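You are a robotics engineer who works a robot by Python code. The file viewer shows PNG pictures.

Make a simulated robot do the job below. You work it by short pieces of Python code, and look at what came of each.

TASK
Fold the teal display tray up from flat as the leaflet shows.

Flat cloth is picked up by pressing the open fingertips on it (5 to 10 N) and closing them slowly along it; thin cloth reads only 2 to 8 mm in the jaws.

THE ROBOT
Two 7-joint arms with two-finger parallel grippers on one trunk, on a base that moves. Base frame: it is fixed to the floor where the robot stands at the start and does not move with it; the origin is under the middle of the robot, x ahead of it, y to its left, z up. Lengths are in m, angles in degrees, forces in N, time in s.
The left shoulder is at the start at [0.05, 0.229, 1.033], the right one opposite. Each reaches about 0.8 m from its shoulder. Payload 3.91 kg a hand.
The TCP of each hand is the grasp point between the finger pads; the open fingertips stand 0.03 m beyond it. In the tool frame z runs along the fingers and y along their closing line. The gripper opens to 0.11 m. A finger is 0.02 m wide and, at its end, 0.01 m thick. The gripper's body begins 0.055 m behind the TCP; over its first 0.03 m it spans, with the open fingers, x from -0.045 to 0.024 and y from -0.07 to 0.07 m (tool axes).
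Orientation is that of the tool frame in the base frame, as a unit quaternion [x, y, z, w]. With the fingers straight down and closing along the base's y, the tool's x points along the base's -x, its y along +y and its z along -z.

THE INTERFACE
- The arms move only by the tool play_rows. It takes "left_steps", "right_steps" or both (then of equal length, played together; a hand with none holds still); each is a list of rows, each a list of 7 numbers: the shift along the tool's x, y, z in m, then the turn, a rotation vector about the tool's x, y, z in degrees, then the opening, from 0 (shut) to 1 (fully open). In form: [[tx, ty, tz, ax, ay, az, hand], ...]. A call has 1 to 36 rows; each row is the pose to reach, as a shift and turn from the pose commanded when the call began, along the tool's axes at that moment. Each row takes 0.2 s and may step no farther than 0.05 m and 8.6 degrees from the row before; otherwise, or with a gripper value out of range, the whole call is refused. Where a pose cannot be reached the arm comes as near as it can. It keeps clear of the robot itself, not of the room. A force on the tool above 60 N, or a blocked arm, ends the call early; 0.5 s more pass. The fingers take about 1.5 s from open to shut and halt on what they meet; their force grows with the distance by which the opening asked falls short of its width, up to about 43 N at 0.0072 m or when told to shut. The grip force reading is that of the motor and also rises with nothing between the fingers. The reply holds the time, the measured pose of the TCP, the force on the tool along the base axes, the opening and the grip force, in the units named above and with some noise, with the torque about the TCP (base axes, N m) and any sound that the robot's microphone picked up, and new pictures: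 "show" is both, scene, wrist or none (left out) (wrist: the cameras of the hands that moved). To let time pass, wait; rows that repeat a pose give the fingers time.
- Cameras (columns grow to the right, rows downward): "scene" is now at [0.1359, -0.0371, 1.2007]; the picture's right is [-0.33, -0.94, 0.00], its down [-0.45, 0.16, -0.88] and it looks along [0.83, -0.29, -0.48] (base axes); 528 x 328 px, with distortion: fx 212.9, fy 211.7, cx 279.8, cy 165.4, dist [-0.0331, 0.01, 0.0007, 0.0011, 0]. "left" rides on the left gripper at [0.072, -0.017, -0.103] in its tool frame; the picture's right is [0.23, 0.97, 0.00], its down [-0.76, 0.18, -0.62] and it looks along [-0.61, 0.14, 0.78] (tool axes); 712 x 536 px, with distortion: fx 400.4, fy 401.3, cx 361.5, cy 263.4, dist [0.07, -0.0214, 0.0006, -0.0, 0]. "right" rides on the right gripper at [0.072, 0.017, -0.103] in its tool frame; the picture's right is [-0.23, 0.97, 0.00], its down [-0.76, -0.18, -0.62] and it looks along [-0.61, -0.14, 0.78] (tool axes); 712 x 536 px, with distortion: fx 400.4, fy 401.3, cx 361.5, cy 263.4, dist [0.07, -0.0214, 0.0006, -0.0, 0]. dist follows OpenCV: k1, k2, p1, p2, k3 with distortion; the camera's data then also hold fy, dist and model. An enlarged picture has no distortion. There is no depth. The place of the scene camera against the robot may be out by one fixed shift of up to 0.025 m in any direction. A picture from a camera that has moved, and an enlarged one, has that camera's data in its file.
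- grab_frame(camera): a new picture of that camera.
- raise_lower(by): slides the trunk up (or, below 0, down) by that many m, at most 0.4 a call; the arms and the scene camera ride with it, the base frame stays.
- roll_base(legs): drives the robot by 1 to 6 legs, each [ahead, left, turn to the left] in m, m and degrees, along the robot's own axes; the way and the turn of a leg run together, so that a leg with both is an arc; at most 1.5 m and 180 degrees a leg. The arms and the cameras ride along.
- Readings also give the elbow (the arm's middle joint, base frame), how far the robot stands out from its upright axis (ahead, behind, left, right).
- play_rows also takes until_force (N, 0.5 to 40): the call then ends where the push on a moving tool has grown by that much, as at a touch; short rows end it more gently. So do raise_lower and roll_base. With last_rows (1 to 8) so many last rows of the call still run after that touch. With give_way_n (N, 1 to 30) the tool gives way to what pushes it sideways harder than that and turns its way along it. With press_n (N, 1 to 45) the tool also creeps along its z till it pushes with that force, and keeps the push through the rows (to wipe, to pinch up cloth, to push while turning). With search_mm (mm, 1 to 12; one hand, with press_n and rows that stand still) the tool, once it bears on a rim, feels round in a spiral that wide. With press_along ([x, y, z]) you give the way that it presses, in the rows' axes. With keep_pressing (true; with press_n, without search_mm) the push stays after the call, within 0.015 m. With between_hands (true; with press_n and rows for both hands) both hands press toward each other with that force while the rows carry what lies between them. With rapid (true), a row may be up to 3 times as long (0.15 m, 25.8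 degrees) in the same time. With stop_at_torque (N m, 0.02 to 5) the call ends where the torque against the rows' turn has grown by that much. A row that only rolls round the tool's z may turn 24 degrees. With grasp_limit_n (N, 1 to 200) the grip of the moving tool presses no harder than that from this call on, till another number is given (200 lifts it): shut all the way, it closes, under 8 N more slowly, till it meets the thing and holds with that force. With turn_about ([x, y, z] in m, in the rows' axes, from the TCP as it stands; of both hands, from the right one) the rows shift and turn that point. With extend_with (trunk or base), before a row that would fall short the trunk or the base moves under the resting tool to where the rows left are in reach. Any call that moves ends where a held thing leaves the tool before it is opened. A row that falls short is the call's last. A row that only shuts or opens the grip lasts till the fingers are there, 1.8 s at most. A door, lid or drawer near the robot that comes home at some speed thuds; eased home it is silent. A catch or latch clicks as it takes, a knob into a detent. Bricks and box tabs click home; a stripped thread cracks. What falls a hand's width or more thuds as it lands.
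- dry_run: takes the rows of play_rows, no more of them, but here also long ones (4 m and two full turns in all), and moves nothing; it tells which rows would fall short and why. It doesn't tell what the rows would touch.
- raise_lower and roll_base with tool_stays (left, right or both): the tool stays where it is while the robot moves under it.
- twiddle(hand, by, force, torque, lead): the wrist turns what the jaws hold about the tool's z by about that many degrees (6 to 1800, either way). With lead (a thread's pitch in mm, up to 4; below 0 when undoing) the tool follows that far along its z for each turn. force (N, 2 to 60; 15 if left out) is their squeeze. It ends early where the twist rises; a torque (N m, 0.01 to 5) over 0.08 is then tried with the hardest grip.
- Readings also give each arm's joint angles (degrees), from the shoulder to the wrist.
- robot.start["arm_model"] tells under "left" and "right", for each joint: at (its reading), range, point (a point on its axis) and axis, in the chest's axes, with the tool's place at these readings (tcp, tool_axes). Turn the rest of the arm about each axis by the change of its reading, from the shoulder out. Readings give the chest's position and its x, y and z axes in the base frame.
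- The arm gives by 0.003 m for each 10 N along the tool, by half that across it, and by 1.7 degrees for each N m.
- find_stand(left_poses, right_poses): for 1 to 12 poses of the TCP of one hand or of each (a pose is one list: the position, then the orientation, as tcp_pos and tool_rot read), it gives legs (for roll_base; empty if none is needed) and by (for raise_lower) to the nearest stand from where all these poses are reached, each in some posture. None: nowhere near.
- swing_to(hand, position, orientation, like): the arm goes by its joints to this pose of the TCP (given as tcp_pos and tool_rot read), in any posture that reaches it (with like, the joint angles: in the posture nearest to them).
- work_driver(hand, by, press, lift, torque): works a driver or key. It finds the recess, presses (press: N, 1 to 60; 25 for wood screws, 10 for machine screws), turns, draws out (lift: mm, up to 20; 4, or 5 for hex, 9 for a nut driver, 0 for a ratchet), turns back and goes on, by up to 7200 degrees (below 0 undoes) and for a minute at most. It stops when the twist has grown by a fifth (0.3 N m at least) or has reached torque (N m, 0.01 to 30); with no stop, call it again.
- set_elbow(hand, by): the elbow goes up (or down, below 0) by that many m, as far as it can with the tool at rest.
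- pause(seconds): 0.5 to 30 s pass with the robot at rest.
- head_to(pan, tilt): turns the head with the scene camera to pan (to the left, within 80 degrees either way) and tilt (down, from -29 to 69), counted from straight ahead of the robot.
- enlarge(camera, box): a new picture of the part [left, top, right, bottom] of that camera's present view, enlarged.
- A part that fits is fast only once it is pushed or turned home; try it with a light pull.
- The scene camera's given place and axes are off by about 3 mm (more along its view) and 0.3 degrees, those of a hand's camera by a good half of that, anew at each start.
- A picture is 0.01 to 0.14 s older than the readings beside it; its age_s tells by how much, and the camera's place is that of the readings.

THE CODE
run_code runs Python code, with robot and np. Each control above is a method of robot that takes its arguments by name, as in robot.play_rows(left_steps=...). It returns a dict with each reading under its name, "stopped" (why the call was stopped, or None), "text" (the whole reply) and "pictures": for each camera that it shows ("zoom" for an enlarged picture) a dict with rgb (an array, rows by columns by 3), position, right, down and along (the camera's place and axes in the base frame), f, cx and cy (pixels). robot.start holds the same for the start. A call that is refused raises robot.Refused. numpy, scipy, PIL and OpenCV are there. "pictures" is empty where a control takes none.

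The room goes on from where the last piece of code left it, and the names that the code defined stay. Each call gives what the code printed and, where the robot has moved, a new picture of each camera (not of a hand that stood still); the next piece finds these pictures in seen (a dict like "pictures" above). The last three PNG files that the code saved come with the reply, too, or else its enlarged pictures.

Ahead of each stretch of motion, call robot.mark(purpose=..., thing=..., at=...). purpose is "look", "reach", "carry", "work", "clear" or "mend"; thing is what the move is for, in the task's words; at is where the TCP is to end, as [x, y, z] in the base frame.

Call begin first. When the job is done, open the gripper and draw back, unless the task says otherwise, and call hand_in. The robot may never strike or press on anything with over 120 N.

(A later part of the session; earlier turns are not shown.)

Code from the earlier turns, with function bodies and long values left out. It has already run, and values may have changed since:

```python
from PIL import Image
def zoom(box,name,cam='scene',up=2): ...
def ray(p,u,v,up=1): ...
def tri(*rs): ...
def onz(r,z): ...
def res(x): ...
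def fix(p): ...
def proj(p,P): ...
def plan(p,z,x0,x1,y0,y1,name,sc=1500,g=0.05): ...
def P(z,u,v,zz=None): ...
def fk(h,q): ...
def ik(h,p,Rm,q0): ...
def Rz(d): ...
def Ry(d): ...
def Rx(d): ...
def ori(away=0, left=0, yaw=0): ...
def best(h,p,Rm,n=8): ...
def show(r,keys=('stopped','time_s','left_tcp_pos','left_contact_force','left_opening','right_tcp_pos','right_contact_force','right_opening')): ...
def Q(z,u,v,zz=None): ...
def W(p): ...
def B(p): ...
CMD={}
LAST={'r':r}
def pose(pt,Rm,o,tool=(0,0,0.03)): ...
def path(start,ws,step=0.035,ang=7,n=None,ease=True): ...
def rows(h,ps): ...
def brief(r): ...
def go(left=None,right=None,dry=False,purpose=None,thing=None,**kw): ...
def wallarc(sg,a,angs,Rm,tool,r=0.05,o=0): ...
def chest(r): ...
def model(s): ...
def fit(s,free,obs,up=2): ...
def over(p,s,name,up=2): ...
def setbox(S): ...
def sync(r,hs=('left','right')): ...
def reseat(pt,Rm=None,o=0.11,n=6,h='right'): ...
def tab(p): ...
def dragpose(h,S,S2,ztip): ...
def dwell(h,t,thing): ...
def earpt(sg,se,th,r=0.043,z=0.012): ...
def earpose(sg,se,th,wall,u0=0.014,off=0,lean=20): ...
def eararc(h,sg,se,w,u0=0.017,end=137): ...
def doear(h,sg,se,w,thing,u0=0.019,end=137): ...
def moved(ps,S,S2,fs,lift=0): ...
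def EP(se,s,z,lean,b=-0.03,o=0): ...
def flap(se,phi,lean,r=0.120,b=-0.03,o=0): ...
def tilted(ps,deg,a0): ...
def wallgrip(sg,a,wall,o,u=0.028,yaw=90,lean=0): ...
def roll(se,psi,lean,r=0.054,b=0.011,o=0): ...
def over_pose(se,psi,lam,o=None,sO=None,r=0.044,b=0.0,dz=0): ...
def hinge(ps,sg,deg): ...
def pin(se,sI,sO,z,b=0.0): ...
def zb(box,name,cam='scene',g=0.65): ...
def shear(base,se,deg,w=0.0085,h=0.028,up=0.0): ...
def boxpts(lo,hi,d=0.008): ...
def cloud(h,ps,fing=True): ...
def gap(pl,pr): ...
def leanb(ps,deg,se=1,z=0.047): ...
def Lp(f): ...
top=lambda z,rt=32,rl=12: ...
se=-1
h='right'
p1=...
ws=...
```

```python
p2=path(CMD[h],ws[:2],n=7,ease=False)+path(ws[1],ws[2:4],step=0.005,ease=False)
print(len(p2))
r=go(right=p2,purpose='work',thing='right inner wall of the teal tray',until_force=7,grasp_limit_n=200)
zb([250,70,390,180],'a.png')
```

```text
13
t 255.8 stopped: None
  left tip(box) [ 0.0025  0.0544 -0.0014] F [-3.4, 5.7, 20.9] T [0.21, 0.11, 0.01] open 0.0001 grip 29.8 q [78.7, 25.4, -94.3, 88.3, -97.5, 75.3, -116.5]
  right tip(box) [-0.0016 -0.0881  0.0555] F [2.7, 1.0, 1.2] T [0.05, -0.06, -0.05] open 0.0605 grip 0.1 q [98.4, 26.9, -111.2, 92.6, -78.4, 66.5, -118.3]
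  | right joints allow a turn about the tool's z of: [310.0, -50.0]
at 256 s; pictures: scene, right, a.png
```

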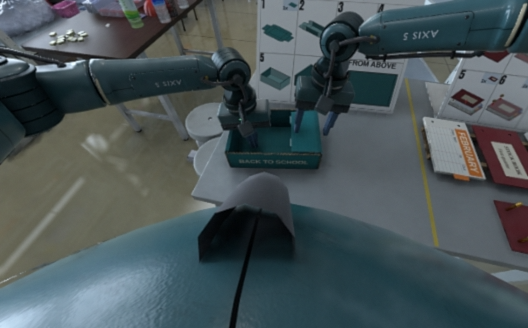

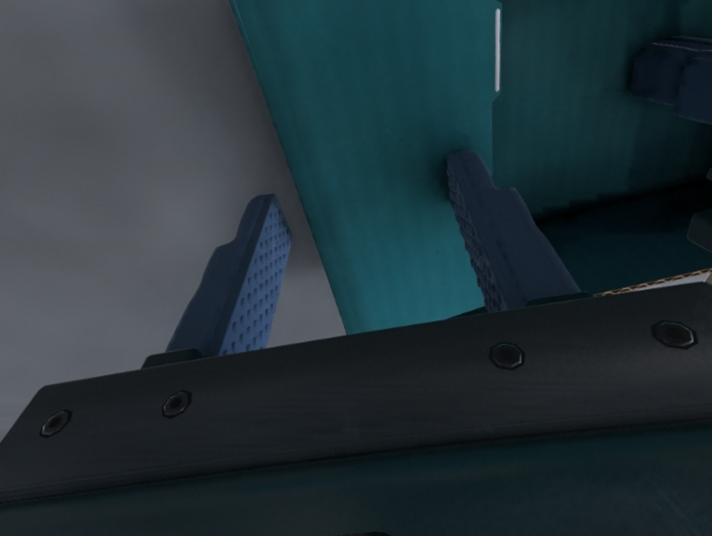

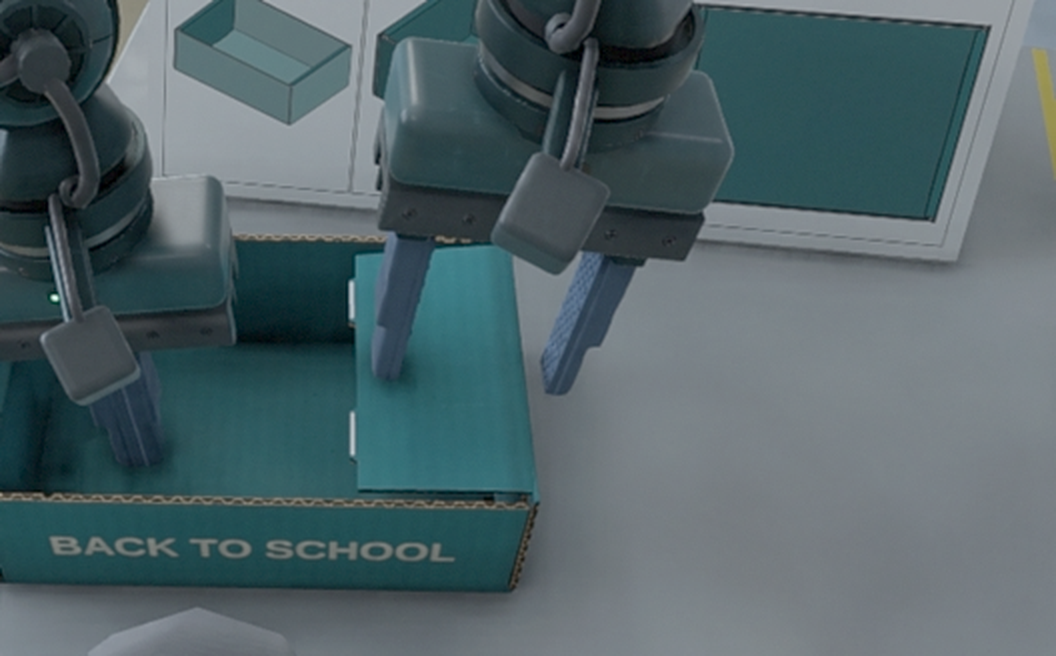

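```python
w3=[over_pose(se,115,5,sO=-.009),over_pose(se,133,1,sO=-.0065)]
p3=path(CMD[h],w3,step=0.004,ease=False)
os_=[CMD[h][2]]+[q[2] for q in p3]
p3=[(q[0],q[1],os_[i]) for i,q in enumerate(p3)]   # the fingers lead by a row, so delay them
print([ (np.round(B(q[0]+q[1]@[0,0,.03]),4).tolist(),round(q[2],4)) for q in p3])
r=go(right=p3,purpose='work',thing='right inner wall of the teal tray',until_force=13)
zb([270,85,380,175],'a.png')
```

```text
[([-0.0, -0.088, 0.0541], np.float64(0.0605)), ([0.0, -0.088, 0.0502], np.float64(0.059)), ([0.0, -0.0883, 0.0464], np.float64(0.0574)), ([0.0, -0.089, 0.0426], np.float64(0.0558)), ([-0.0, -0.0897, 0.0387], np.float64(0.0528)), ([0.0, -0.0905, 0.0349], np.float64(0.0494))]
t 257.4 stopped: None
  left tip(box) [ 0.0025  0.0544 -0.0014] F [-2.4, 4.5, 20.3] T [0.19, 0.12, 0.0] open 0.0001 grip 29.8 q [78.7, 25.4, -94.3, 88.3, -97.5, 75.3, -116.5]
  right tip(box) [-0.0025 -0.0898  0.0354] F [-1.0, -0.3, 5.7] T [0.11, -0.02, -0.01] open 0.0499 grip 0.0 q [97.8, 21.8, -114.1, 89.8, -81.0, 69.4, -115.3]
  | right joints allow a turn about the tool's z of: [300.0, -50.0]
at 257 s; pictures: scene, right, a.png
```

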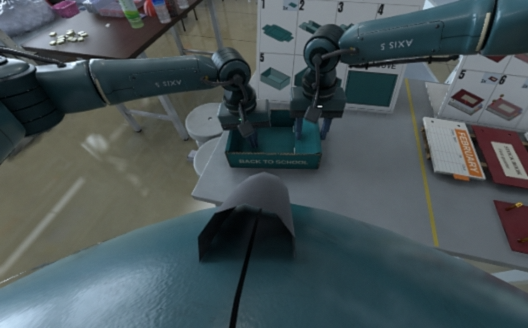

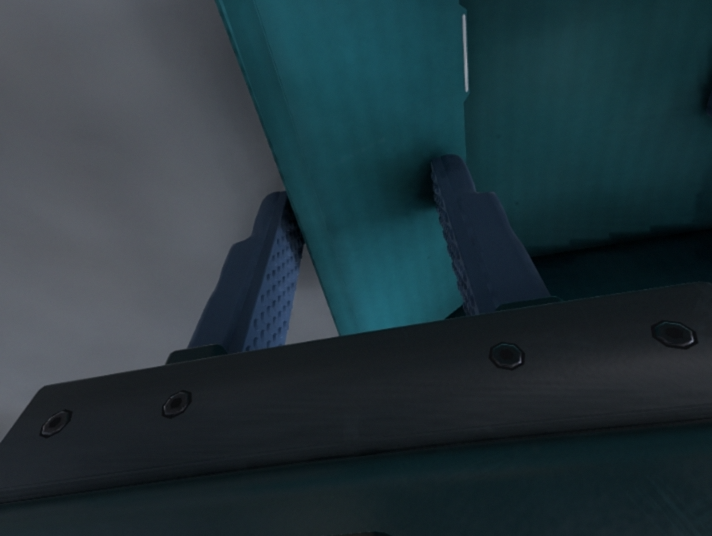

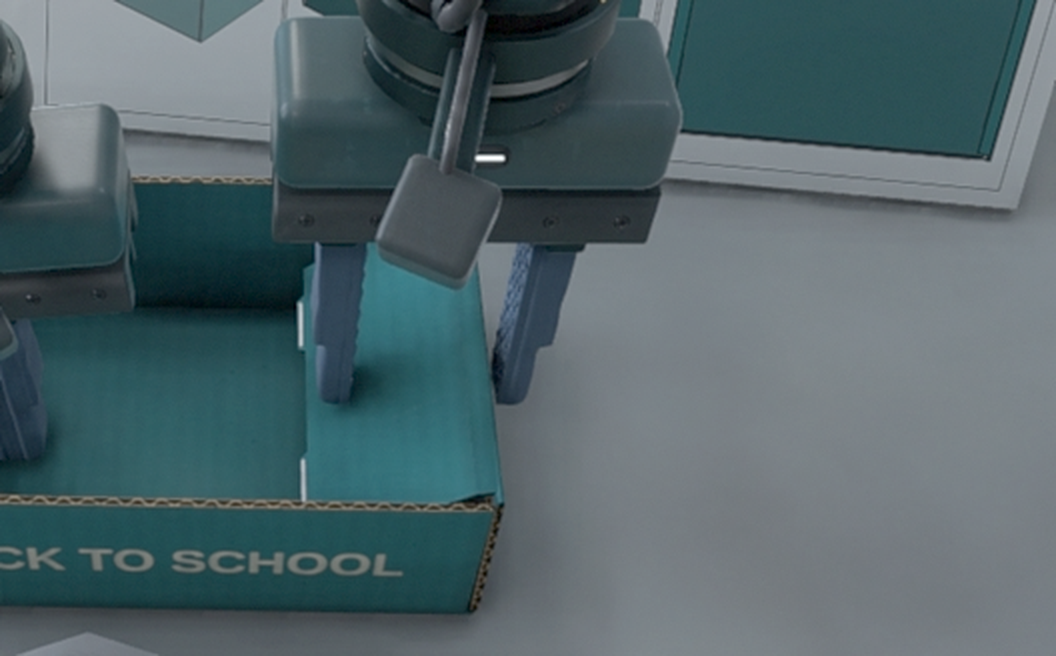

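```python
w4=[pin(se,0.034,-0.0045,0.033),pin(se,0.018,-0.003,0.032)]
p4=path(CMD[h],w4,n=8,ease=False)
os_=[CMD[h][2]]+[q[2] for q in p4]
p4=[(q[0],q[1],os_[i]) for i,q in enumerate(p4)]+[p4[-1]]
print([ (np.round(B(q[0]+q[1]@[0,0,.03]),4).tolist(),round(float(q[2]),4)) for q in p4])
r=go(right=p4,purpose='work',thing='right inner wall of the teal tray',until_force=13)
zb([270,85,380,175],'a.png')
```

```text
[([0.0, -0.0909, 0.0341], 0.0494), ([0.0, -0.0915, 0.0335], 0.0458), ([0.0, -0.0922, 0.033], 0.0423), ([0.0, -0.093, 0.0327], 0.0387), ([-0.0, -0.0942, 0.0324], 0.0352), ([-0.0, -0.0957, 0.0322], 0.0316), ([-0.0, -0.0975, 0.0321], 0.0281), ([0.0, -0.0995, 0.032], 0.0245), ([0.0, -0.0995, 0.032], 0.021)]
t 260.5 stopped: stopped in row 9 (right hand): the held thing left the tool; the commanded pose is now the measured one
  left tip(box) [0.0022 0.0539 0.0005] F [-3.0, 5.3, 21.1] T [0.2, 0.05, 0.01] open 0.0001 grip 29.6 q [78.7, 25.4, -94.3, 88.3, -97.5, 75.3, -116.5]
  right tip(box) [-0.0024 -0.0998  0.0303] F [0.2, -0.9, 0.5] T [0.06, 0.0, -0.05] open 0.0208 grip 4.5 q [97.8, 22.6, -114.7, 90.3, -81.6, 69.6, -115.5]
  | right joints allow a turn about the tool's z of: [300.0, -50.0]
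  | stopped in row 9 (right hand): the held thing left the tool; the commanded pose is now the measured one
at 260 s; pictures: scene, right, a.png
```

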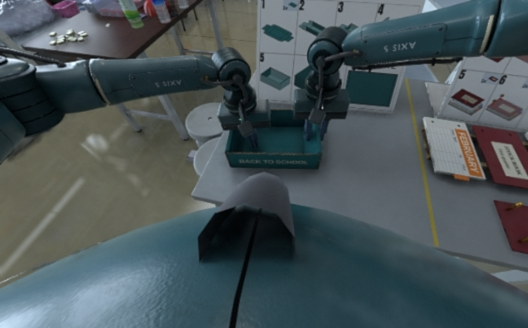

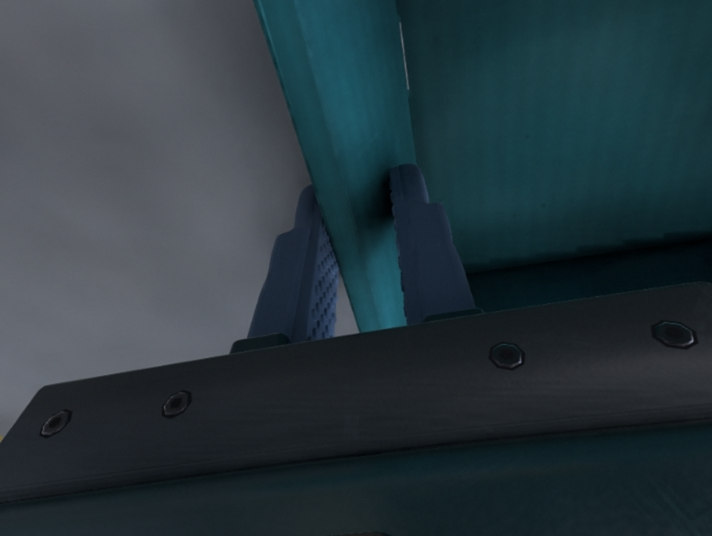

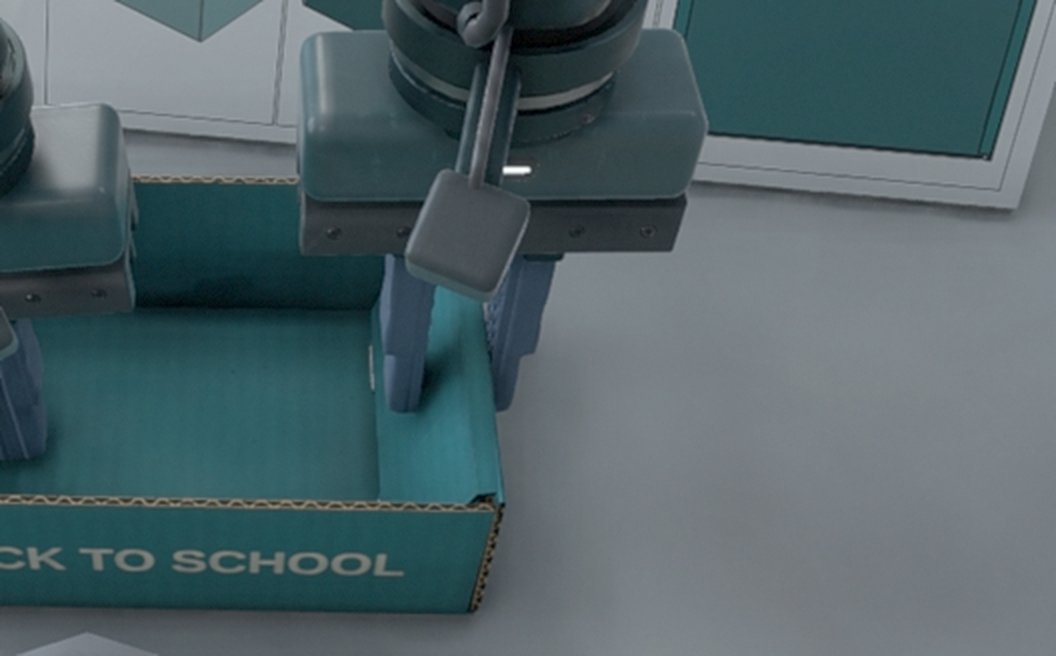

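```python
tg=pin(se,0.0095,-0.002,0.032);tg=(tg[0],tg[1],0.0)
st=(p4[-1][0],p4[-1][1],0.0)
p5=path(st,[tg],n=10,ease=False)
r=go(right=p5,purpose='work',thing='right inner wall of the teal tray',grasp_limit_n=13)
zb([270,85,380,175],'a.png')
```

```text
t 262.5 stopped: None
  left tip(box) [ 0.0024  0.0528 -0.001 ] F [-1.3, 2.7, 20.9] T [0.11, 0.05, 0.13] open 0.0001 grip 30.1 q [78.7, 25.4, -94.2, 88.3, -97.6, 75.1, -116.3]
  right tip(box) [-0.0004 -0.1017  0.0317] F [-0.4, 3.7, -0.2] T [0.37, 0.0, -0.05] open 0.0192 grip 11.8 q [97.7, 23.7, -114.5, 90.8, -82.1, 68.6, -115.9]
  | right joints allow a turn about the tool's z of: [300.0, -50.0]
at 263 s; pictures: scene, a.png
```

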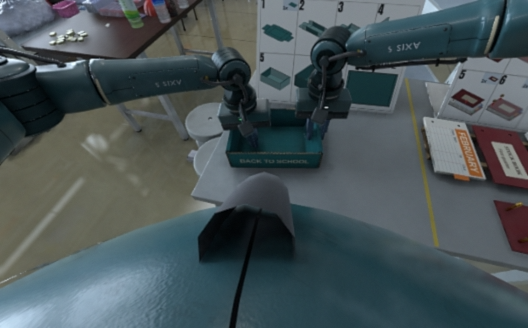

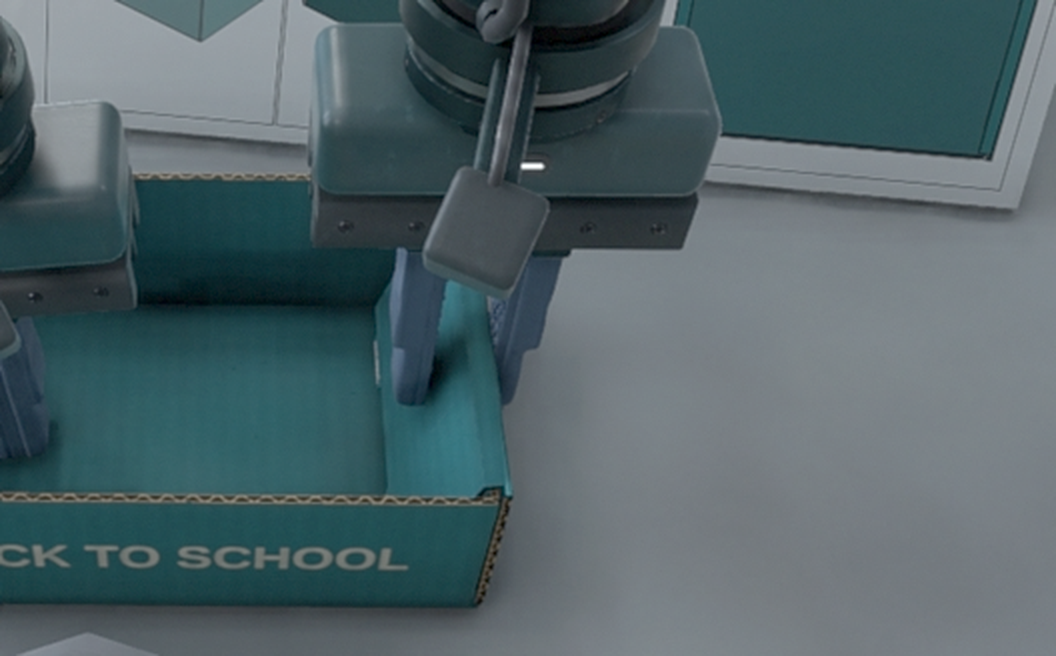

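```python
r=dwell('right',0.5,'right inner wall of the teal tray');brief(r)
zb([230,0,520,330],'b.png',cam='right')
```

```text
dwell 263.0 [0.4, 3.0, -0.2]
t 263.0 stopped: None
  left tip(box) [ 0.0024  0.0527 -0.001 ] F [-0.9, 2.8, 20.2] T [0.13, 0.04, 0.09] open 0.0001 grip 30.2 q [78.7, 25.4, -94.2, 88.3, -97.6, 75.1, -116.3]
  right tip(box) [-0.0005 -0.1018  0.0317] F [0.4, 3.0, -0.2] T [0.36, 0.05, -0.01] open 0.0191 grip 11.2 q [97.7, 23.7, -114.5, 90.8, -82.1, 68.6, -115.9]
at 263 s; pictures: scene, b.png
```

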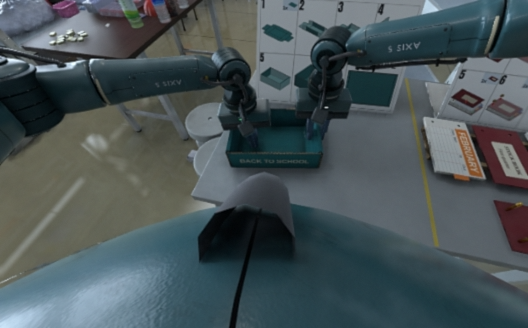

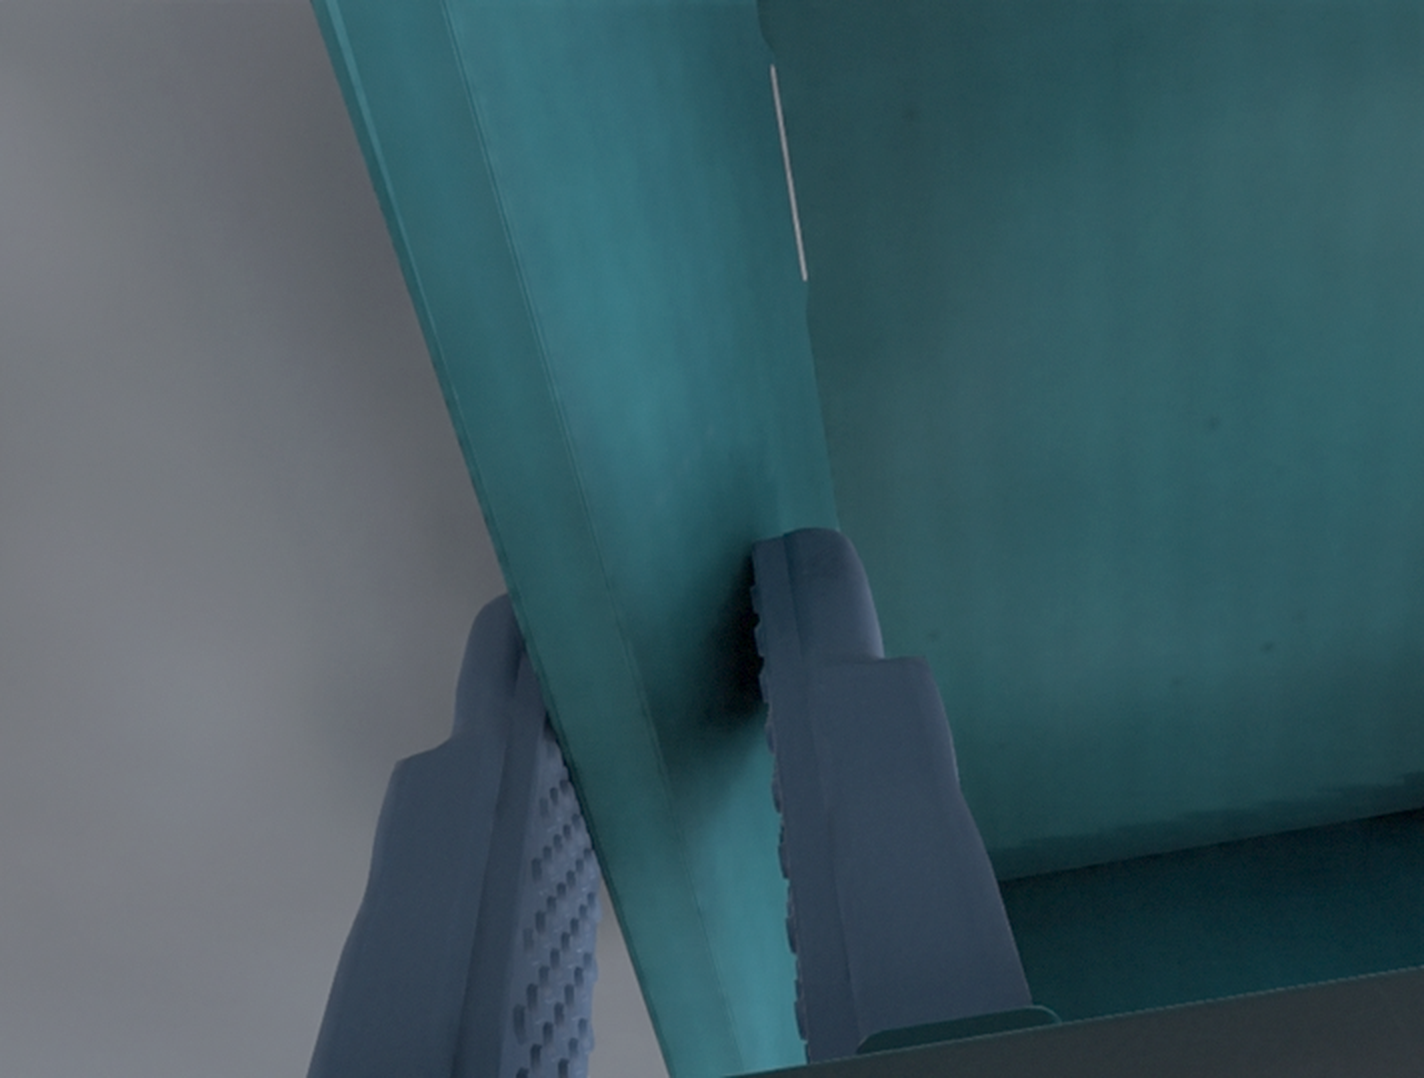

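```python
p=zb([295,125,340,170],'a.png')
zb([260,0,480,160],'b.png',cam='right')
a=robot.grab_frame(camera='left');Image.fromarray(np.clip(255*(a['pictures']['left']['rgb']/255.)**0.65,0,255).astype(np.uint8)).resize((1068,804)).save('c.png')
```

```text
at 263 s; pictures: a.png, b.png, c.png
```

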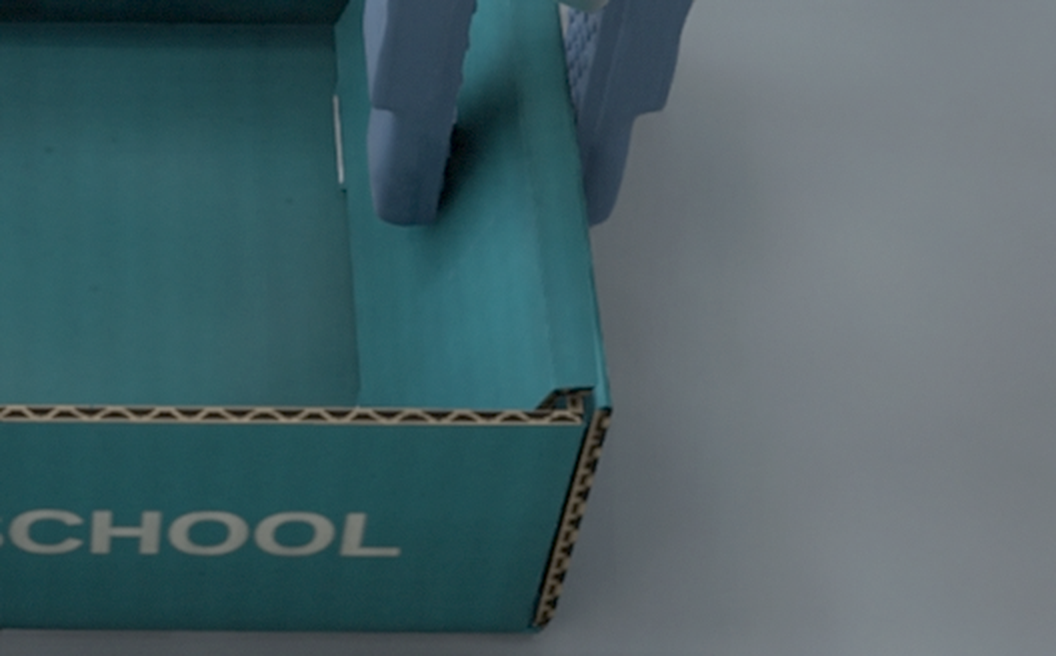

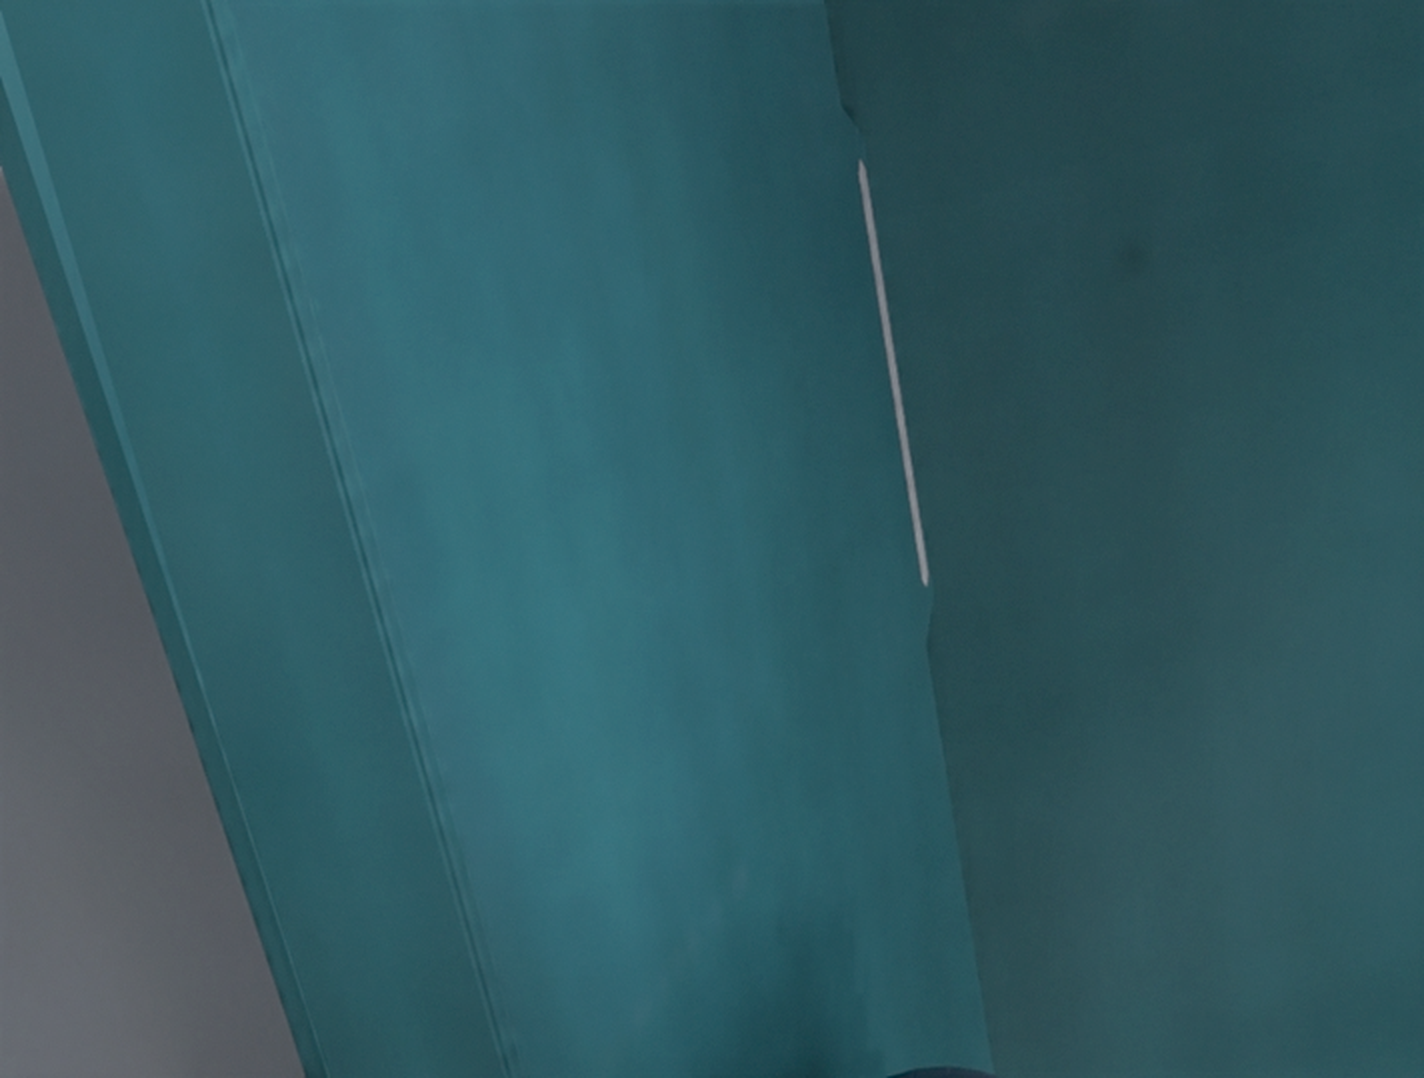

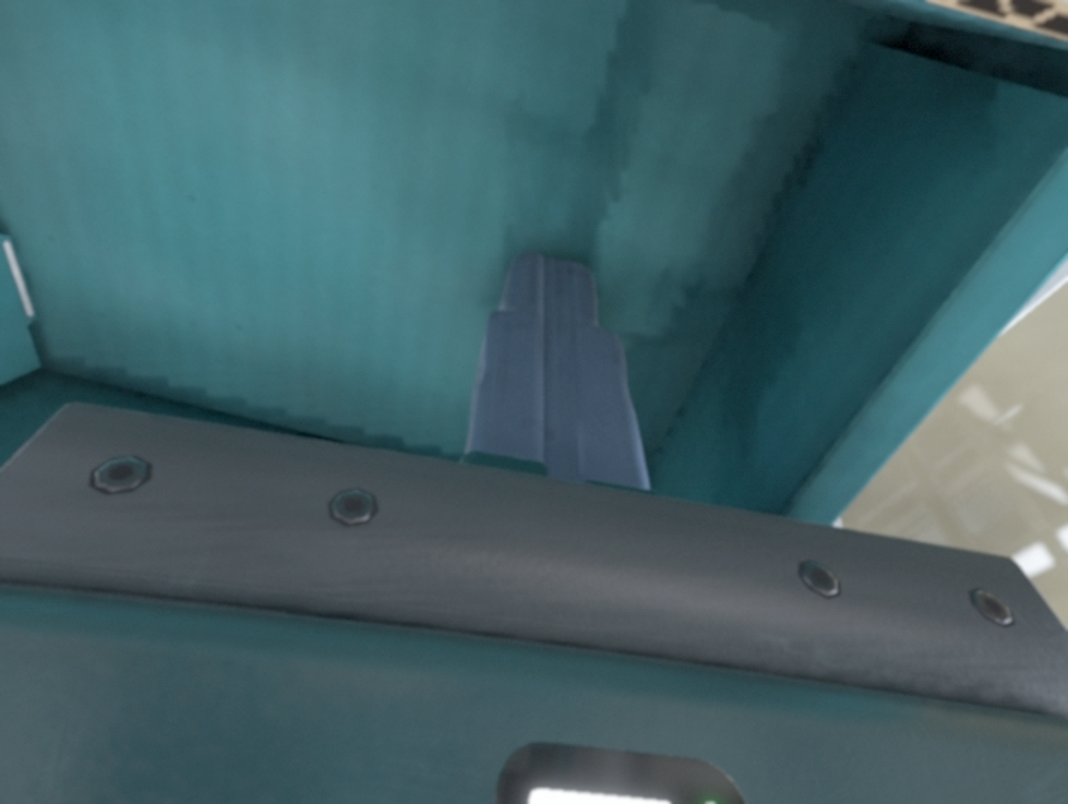

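```python
def tp(lam,ac,z,o): return pose((0,se*ac,z),ori(0,se*lam),o)
w=[tp(4,0.1010,0.0328,0.0),tp(6.5,0.1020,0.033,0.0)]
p6=path(CMD[h],w,n=4,ease=False)
p6=[(q[0],q[1],0.0 if i<2 else 0.0125) for i,q in enumerate(p6)]+path((w[-1][0],w[-1][1],0.0125),[tp(5,0.1025,0.033,0.0125)],n=4,ease=False)
r=go(right=p6,purpose='work',thing='right inner wall of the teal tray',grasp_limit_n=22)
zb([295,125,340,170],'a.png');zb([230,0,520,330],'b.png',cam='right');
```

```text
t 264.7 stopped: None
  left tip(box) [ 0.0024  0.0527 -0.001 ] F [-0.3, 1.6, 20.4] T [0.13, 0.05, 0.05] open 0.0001 grip 29.9 q [78.7, 25.4, -94.2, 88.3, -97.6, 75.1, -116.4]
  right tip(box) [ 0.001  -0.1037  0.0332] F [-0.6, -2.4, -1.7] T [0.06, 0.03, -0.02] open 0.0145 grip 11.9 q [96.8, 27.5, -113.0, 92.7, -81.8, 65.6, -117.7]
  | right joints allow a turn about the tool's z of: [300.0, -50.0]
at 265 s; pictures: scene, right, a.png, b.png
```

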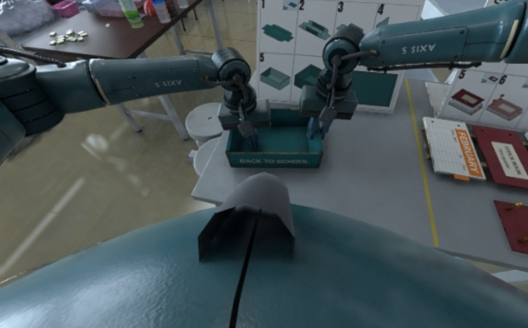

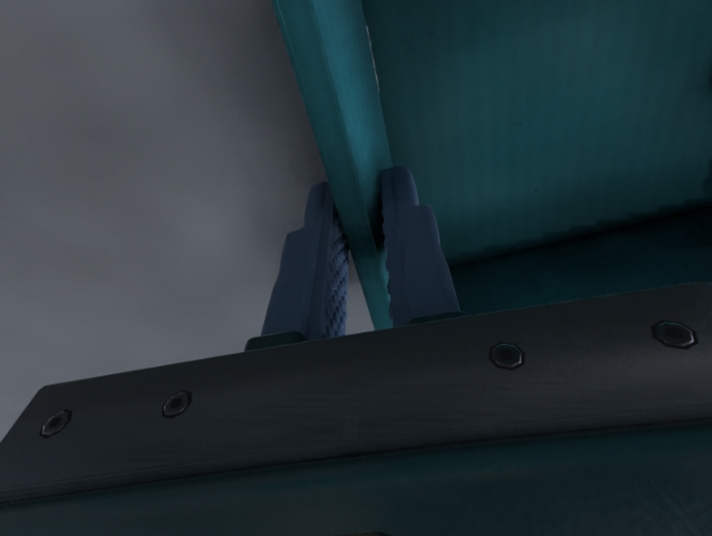

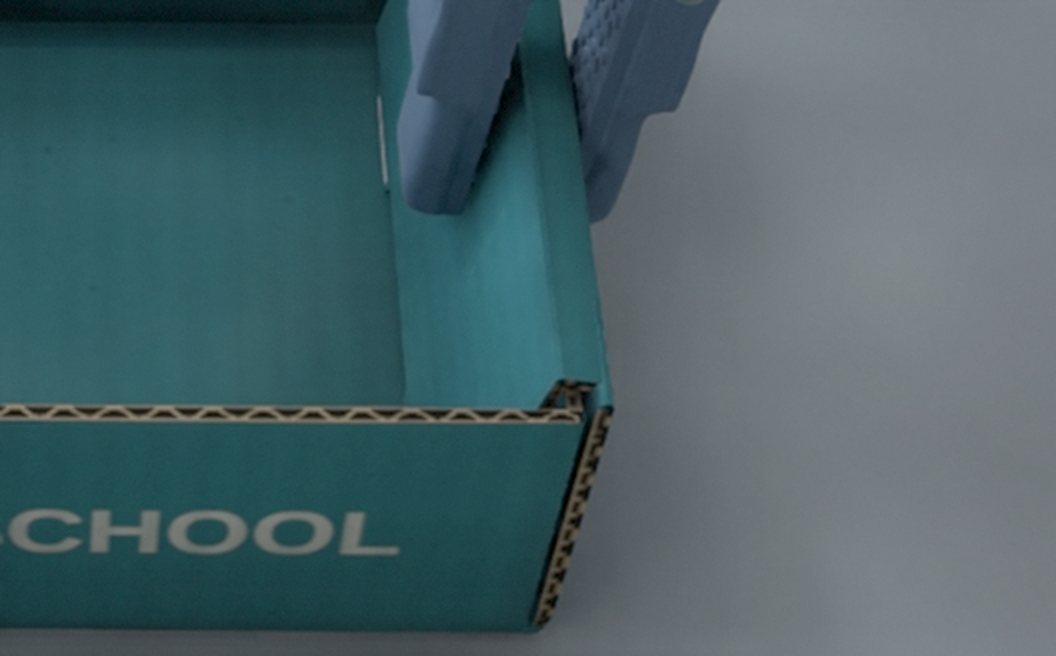

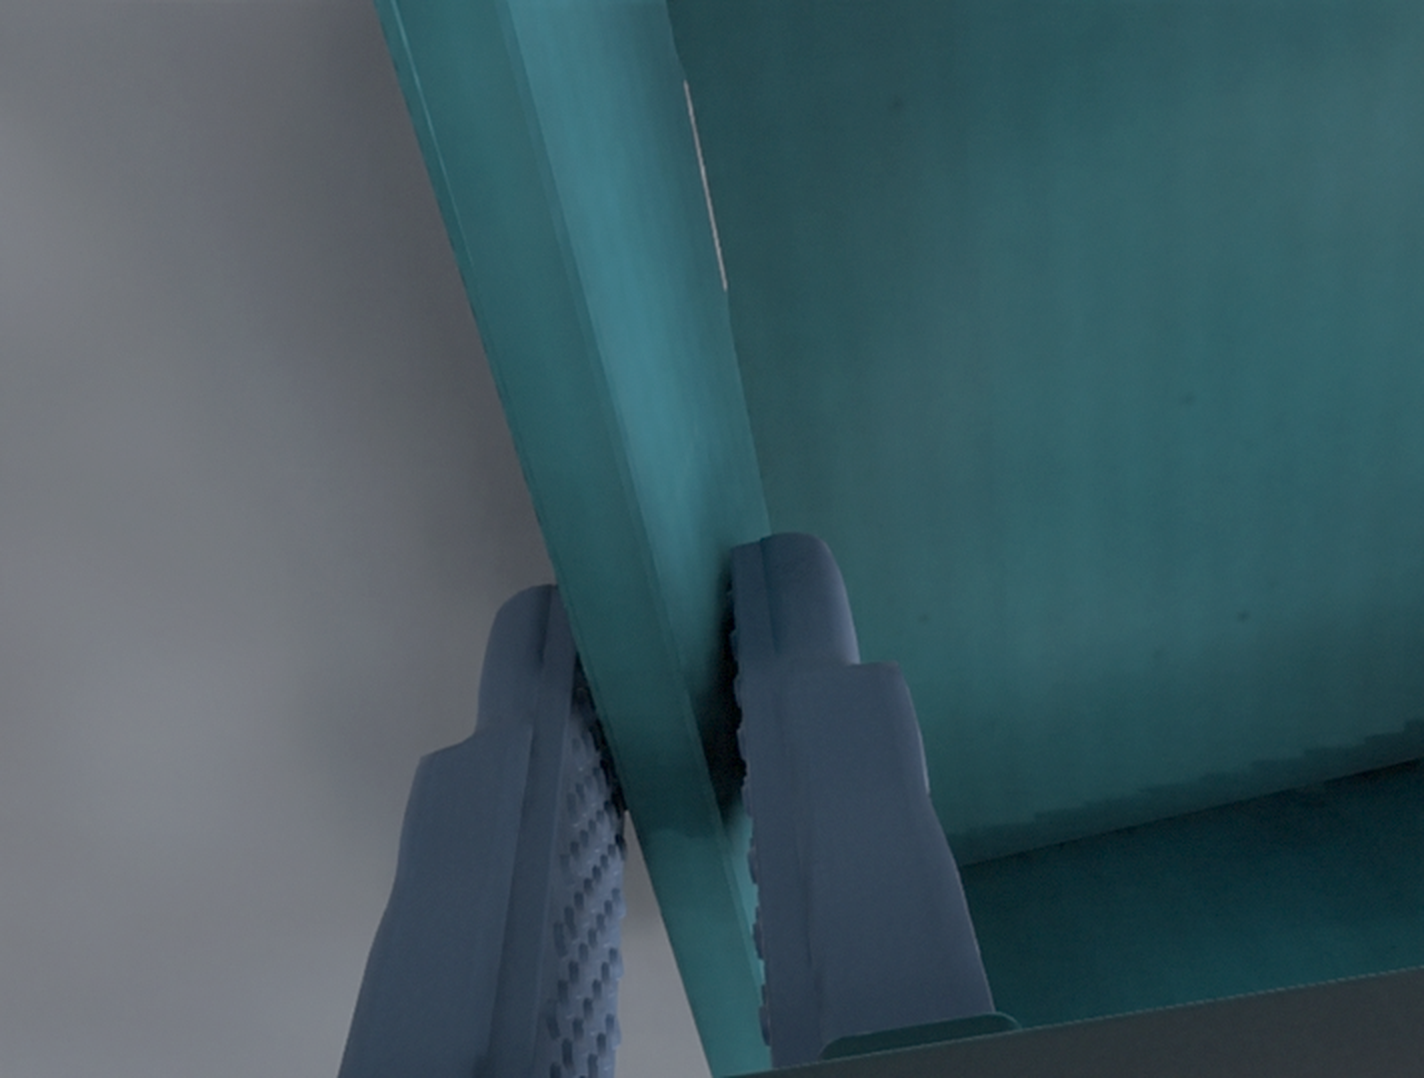

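```python
c=CMD[h]
p7=path((c[0],c[1],0.0),[tp(4,0.1043,0.033,0.0),tp(0.5,0.1055,0.0325,0.0)],n=9,ease=False)
r=go(right=p7,purpose='work',thing='right inner wall of the teal tray',grasp_limit_n=22)
zb([295,125,340,170],'a.png');zb([230,0,520,330],'b.png',cam='right');
```

```text
t 266.6 stopped: None
  left tip(box) [ 0.0024  0.0527 -0.001 ] F [-1.0, 2.1, 20.5] T [0.1, 0.06, 0.07] open 0.0001 grip 30.4 q [78.7, 25.4, -94.2, 88.3, -97.6, 75.0, -116.4]
  right tip(box) [-0.0006 -0.1033  0.0353] F [0.2, 2.9, -0.8] T [0.47, -0.03, -0.06] open 0.0142 grip 20.5 q [97.6, 25.2, -113.9, 91.7, -82.3, 67.9, -116.2]
  | right joints allow a turn about the tool's z of: [300.0, -50.0]
at 267 s; pictures: scene, right, a.png, b.png
```

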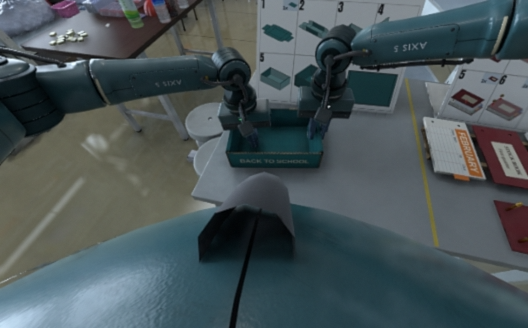

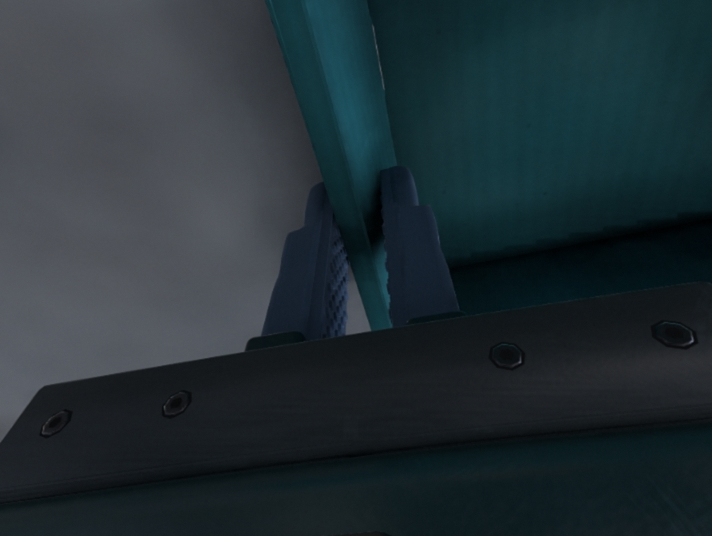

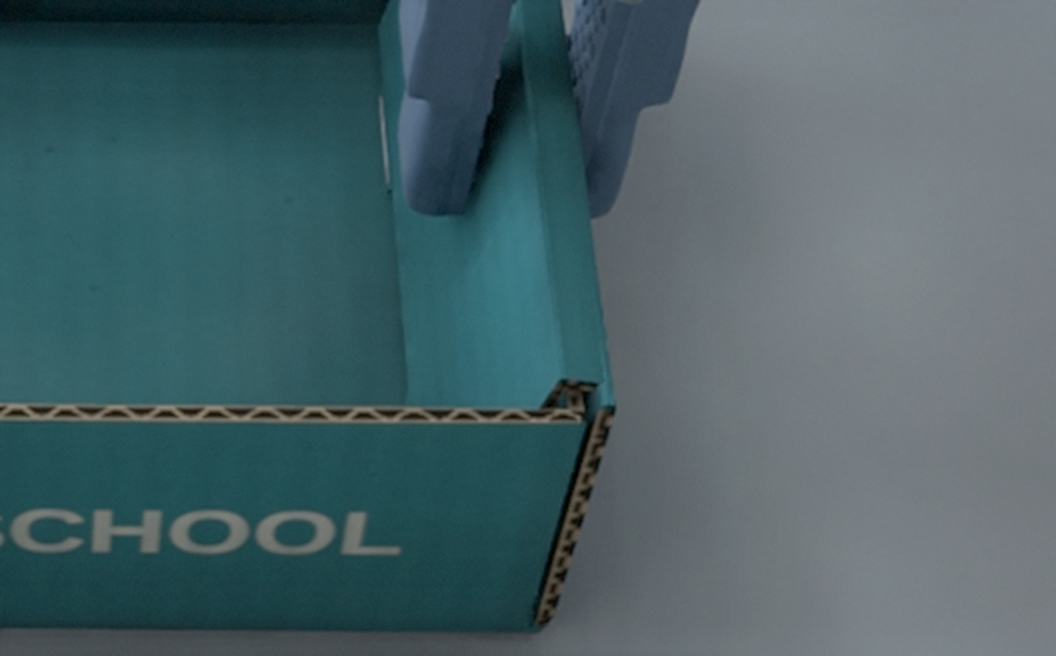

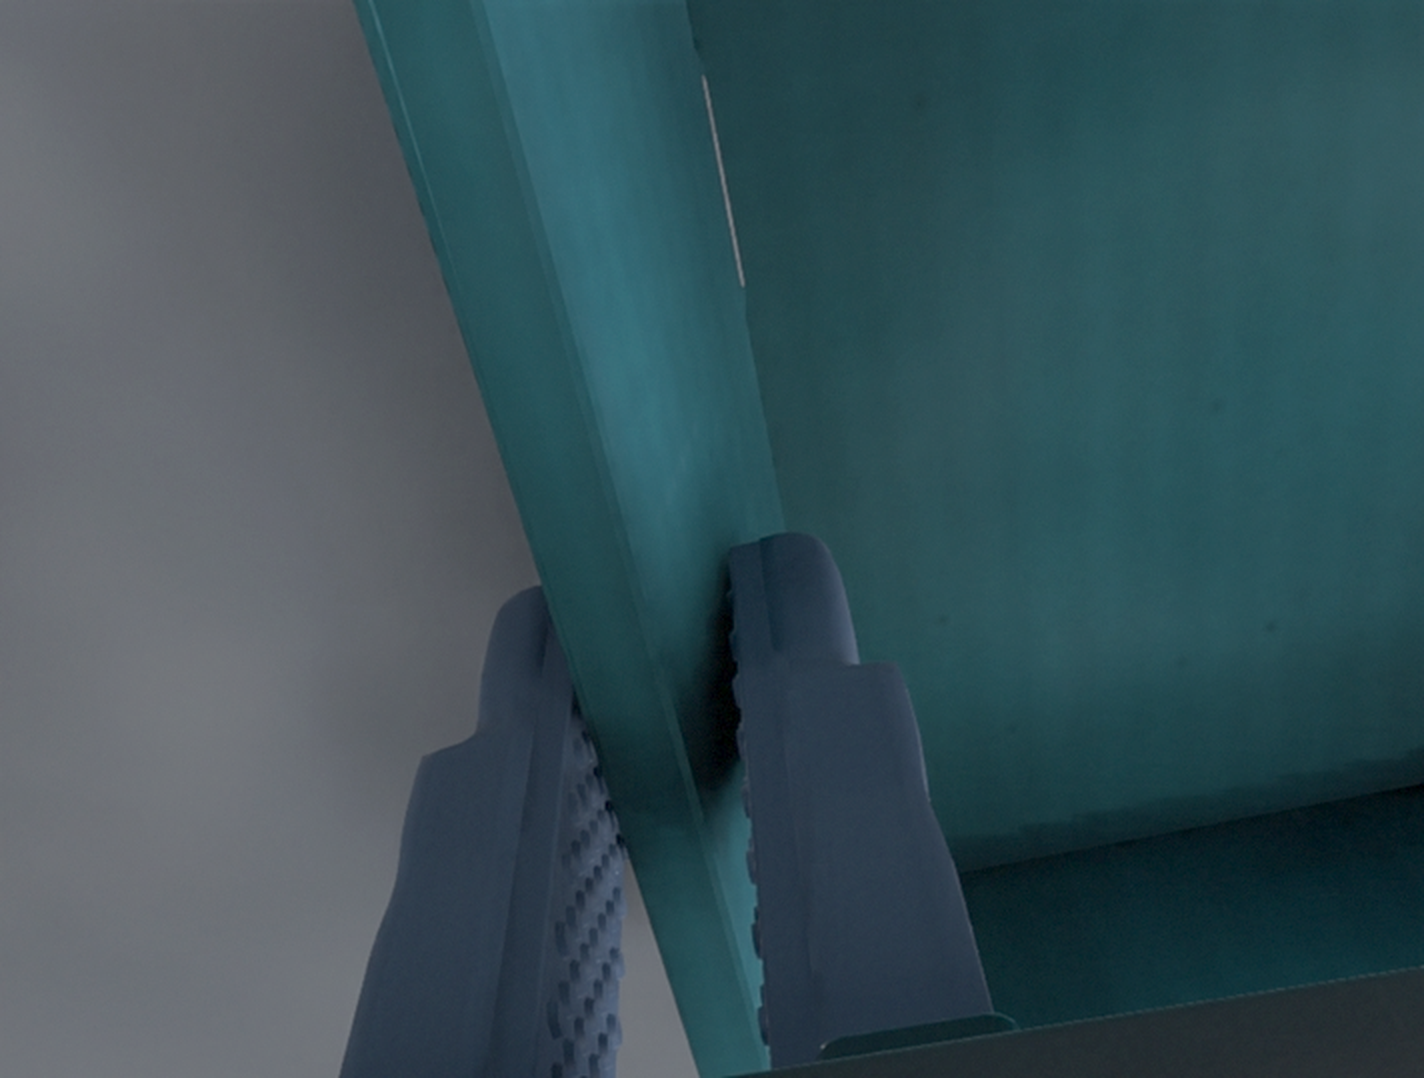

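```python
p8=path(CMD[h],[tp(6,0.1045,0.0335,0.0),tp(8,0.1050,0.034,0.0)],n=9,ease=False)
r=go(right=p8,purpose='work',thing='right inner wall of the teal tray')
zb([295,125,340,170],'a.png');zb([230,0,520,330],'b.png',cam='right');
```

```text
t 268.7 stopped: None
  left tip(box) [ 0.0025  0.0526 -0.001 ] F [-1.6, 1.7, 21.0] T [0.06, 0.05, 0.0] open 0.0001 grip 30.0 q [78.7, 25.4, -94.2, 88.3, -97.6, 75.1, -116.5]
  right tip(box) [ 0.0002 -0.1054  0.0347] F [2.8, 0.9, -2.2] T [-0.59, 0.14, 0.02] open 0.0116 grip 23.0 q [96.4, 29.0, -112.2, 93.4, -81.7, 64.8, -118.5]
  | right joints allow a turn about the tool's z of: [300.0, -50.0]
at 269 s; pictures: scene, right, a.png, b.png
```

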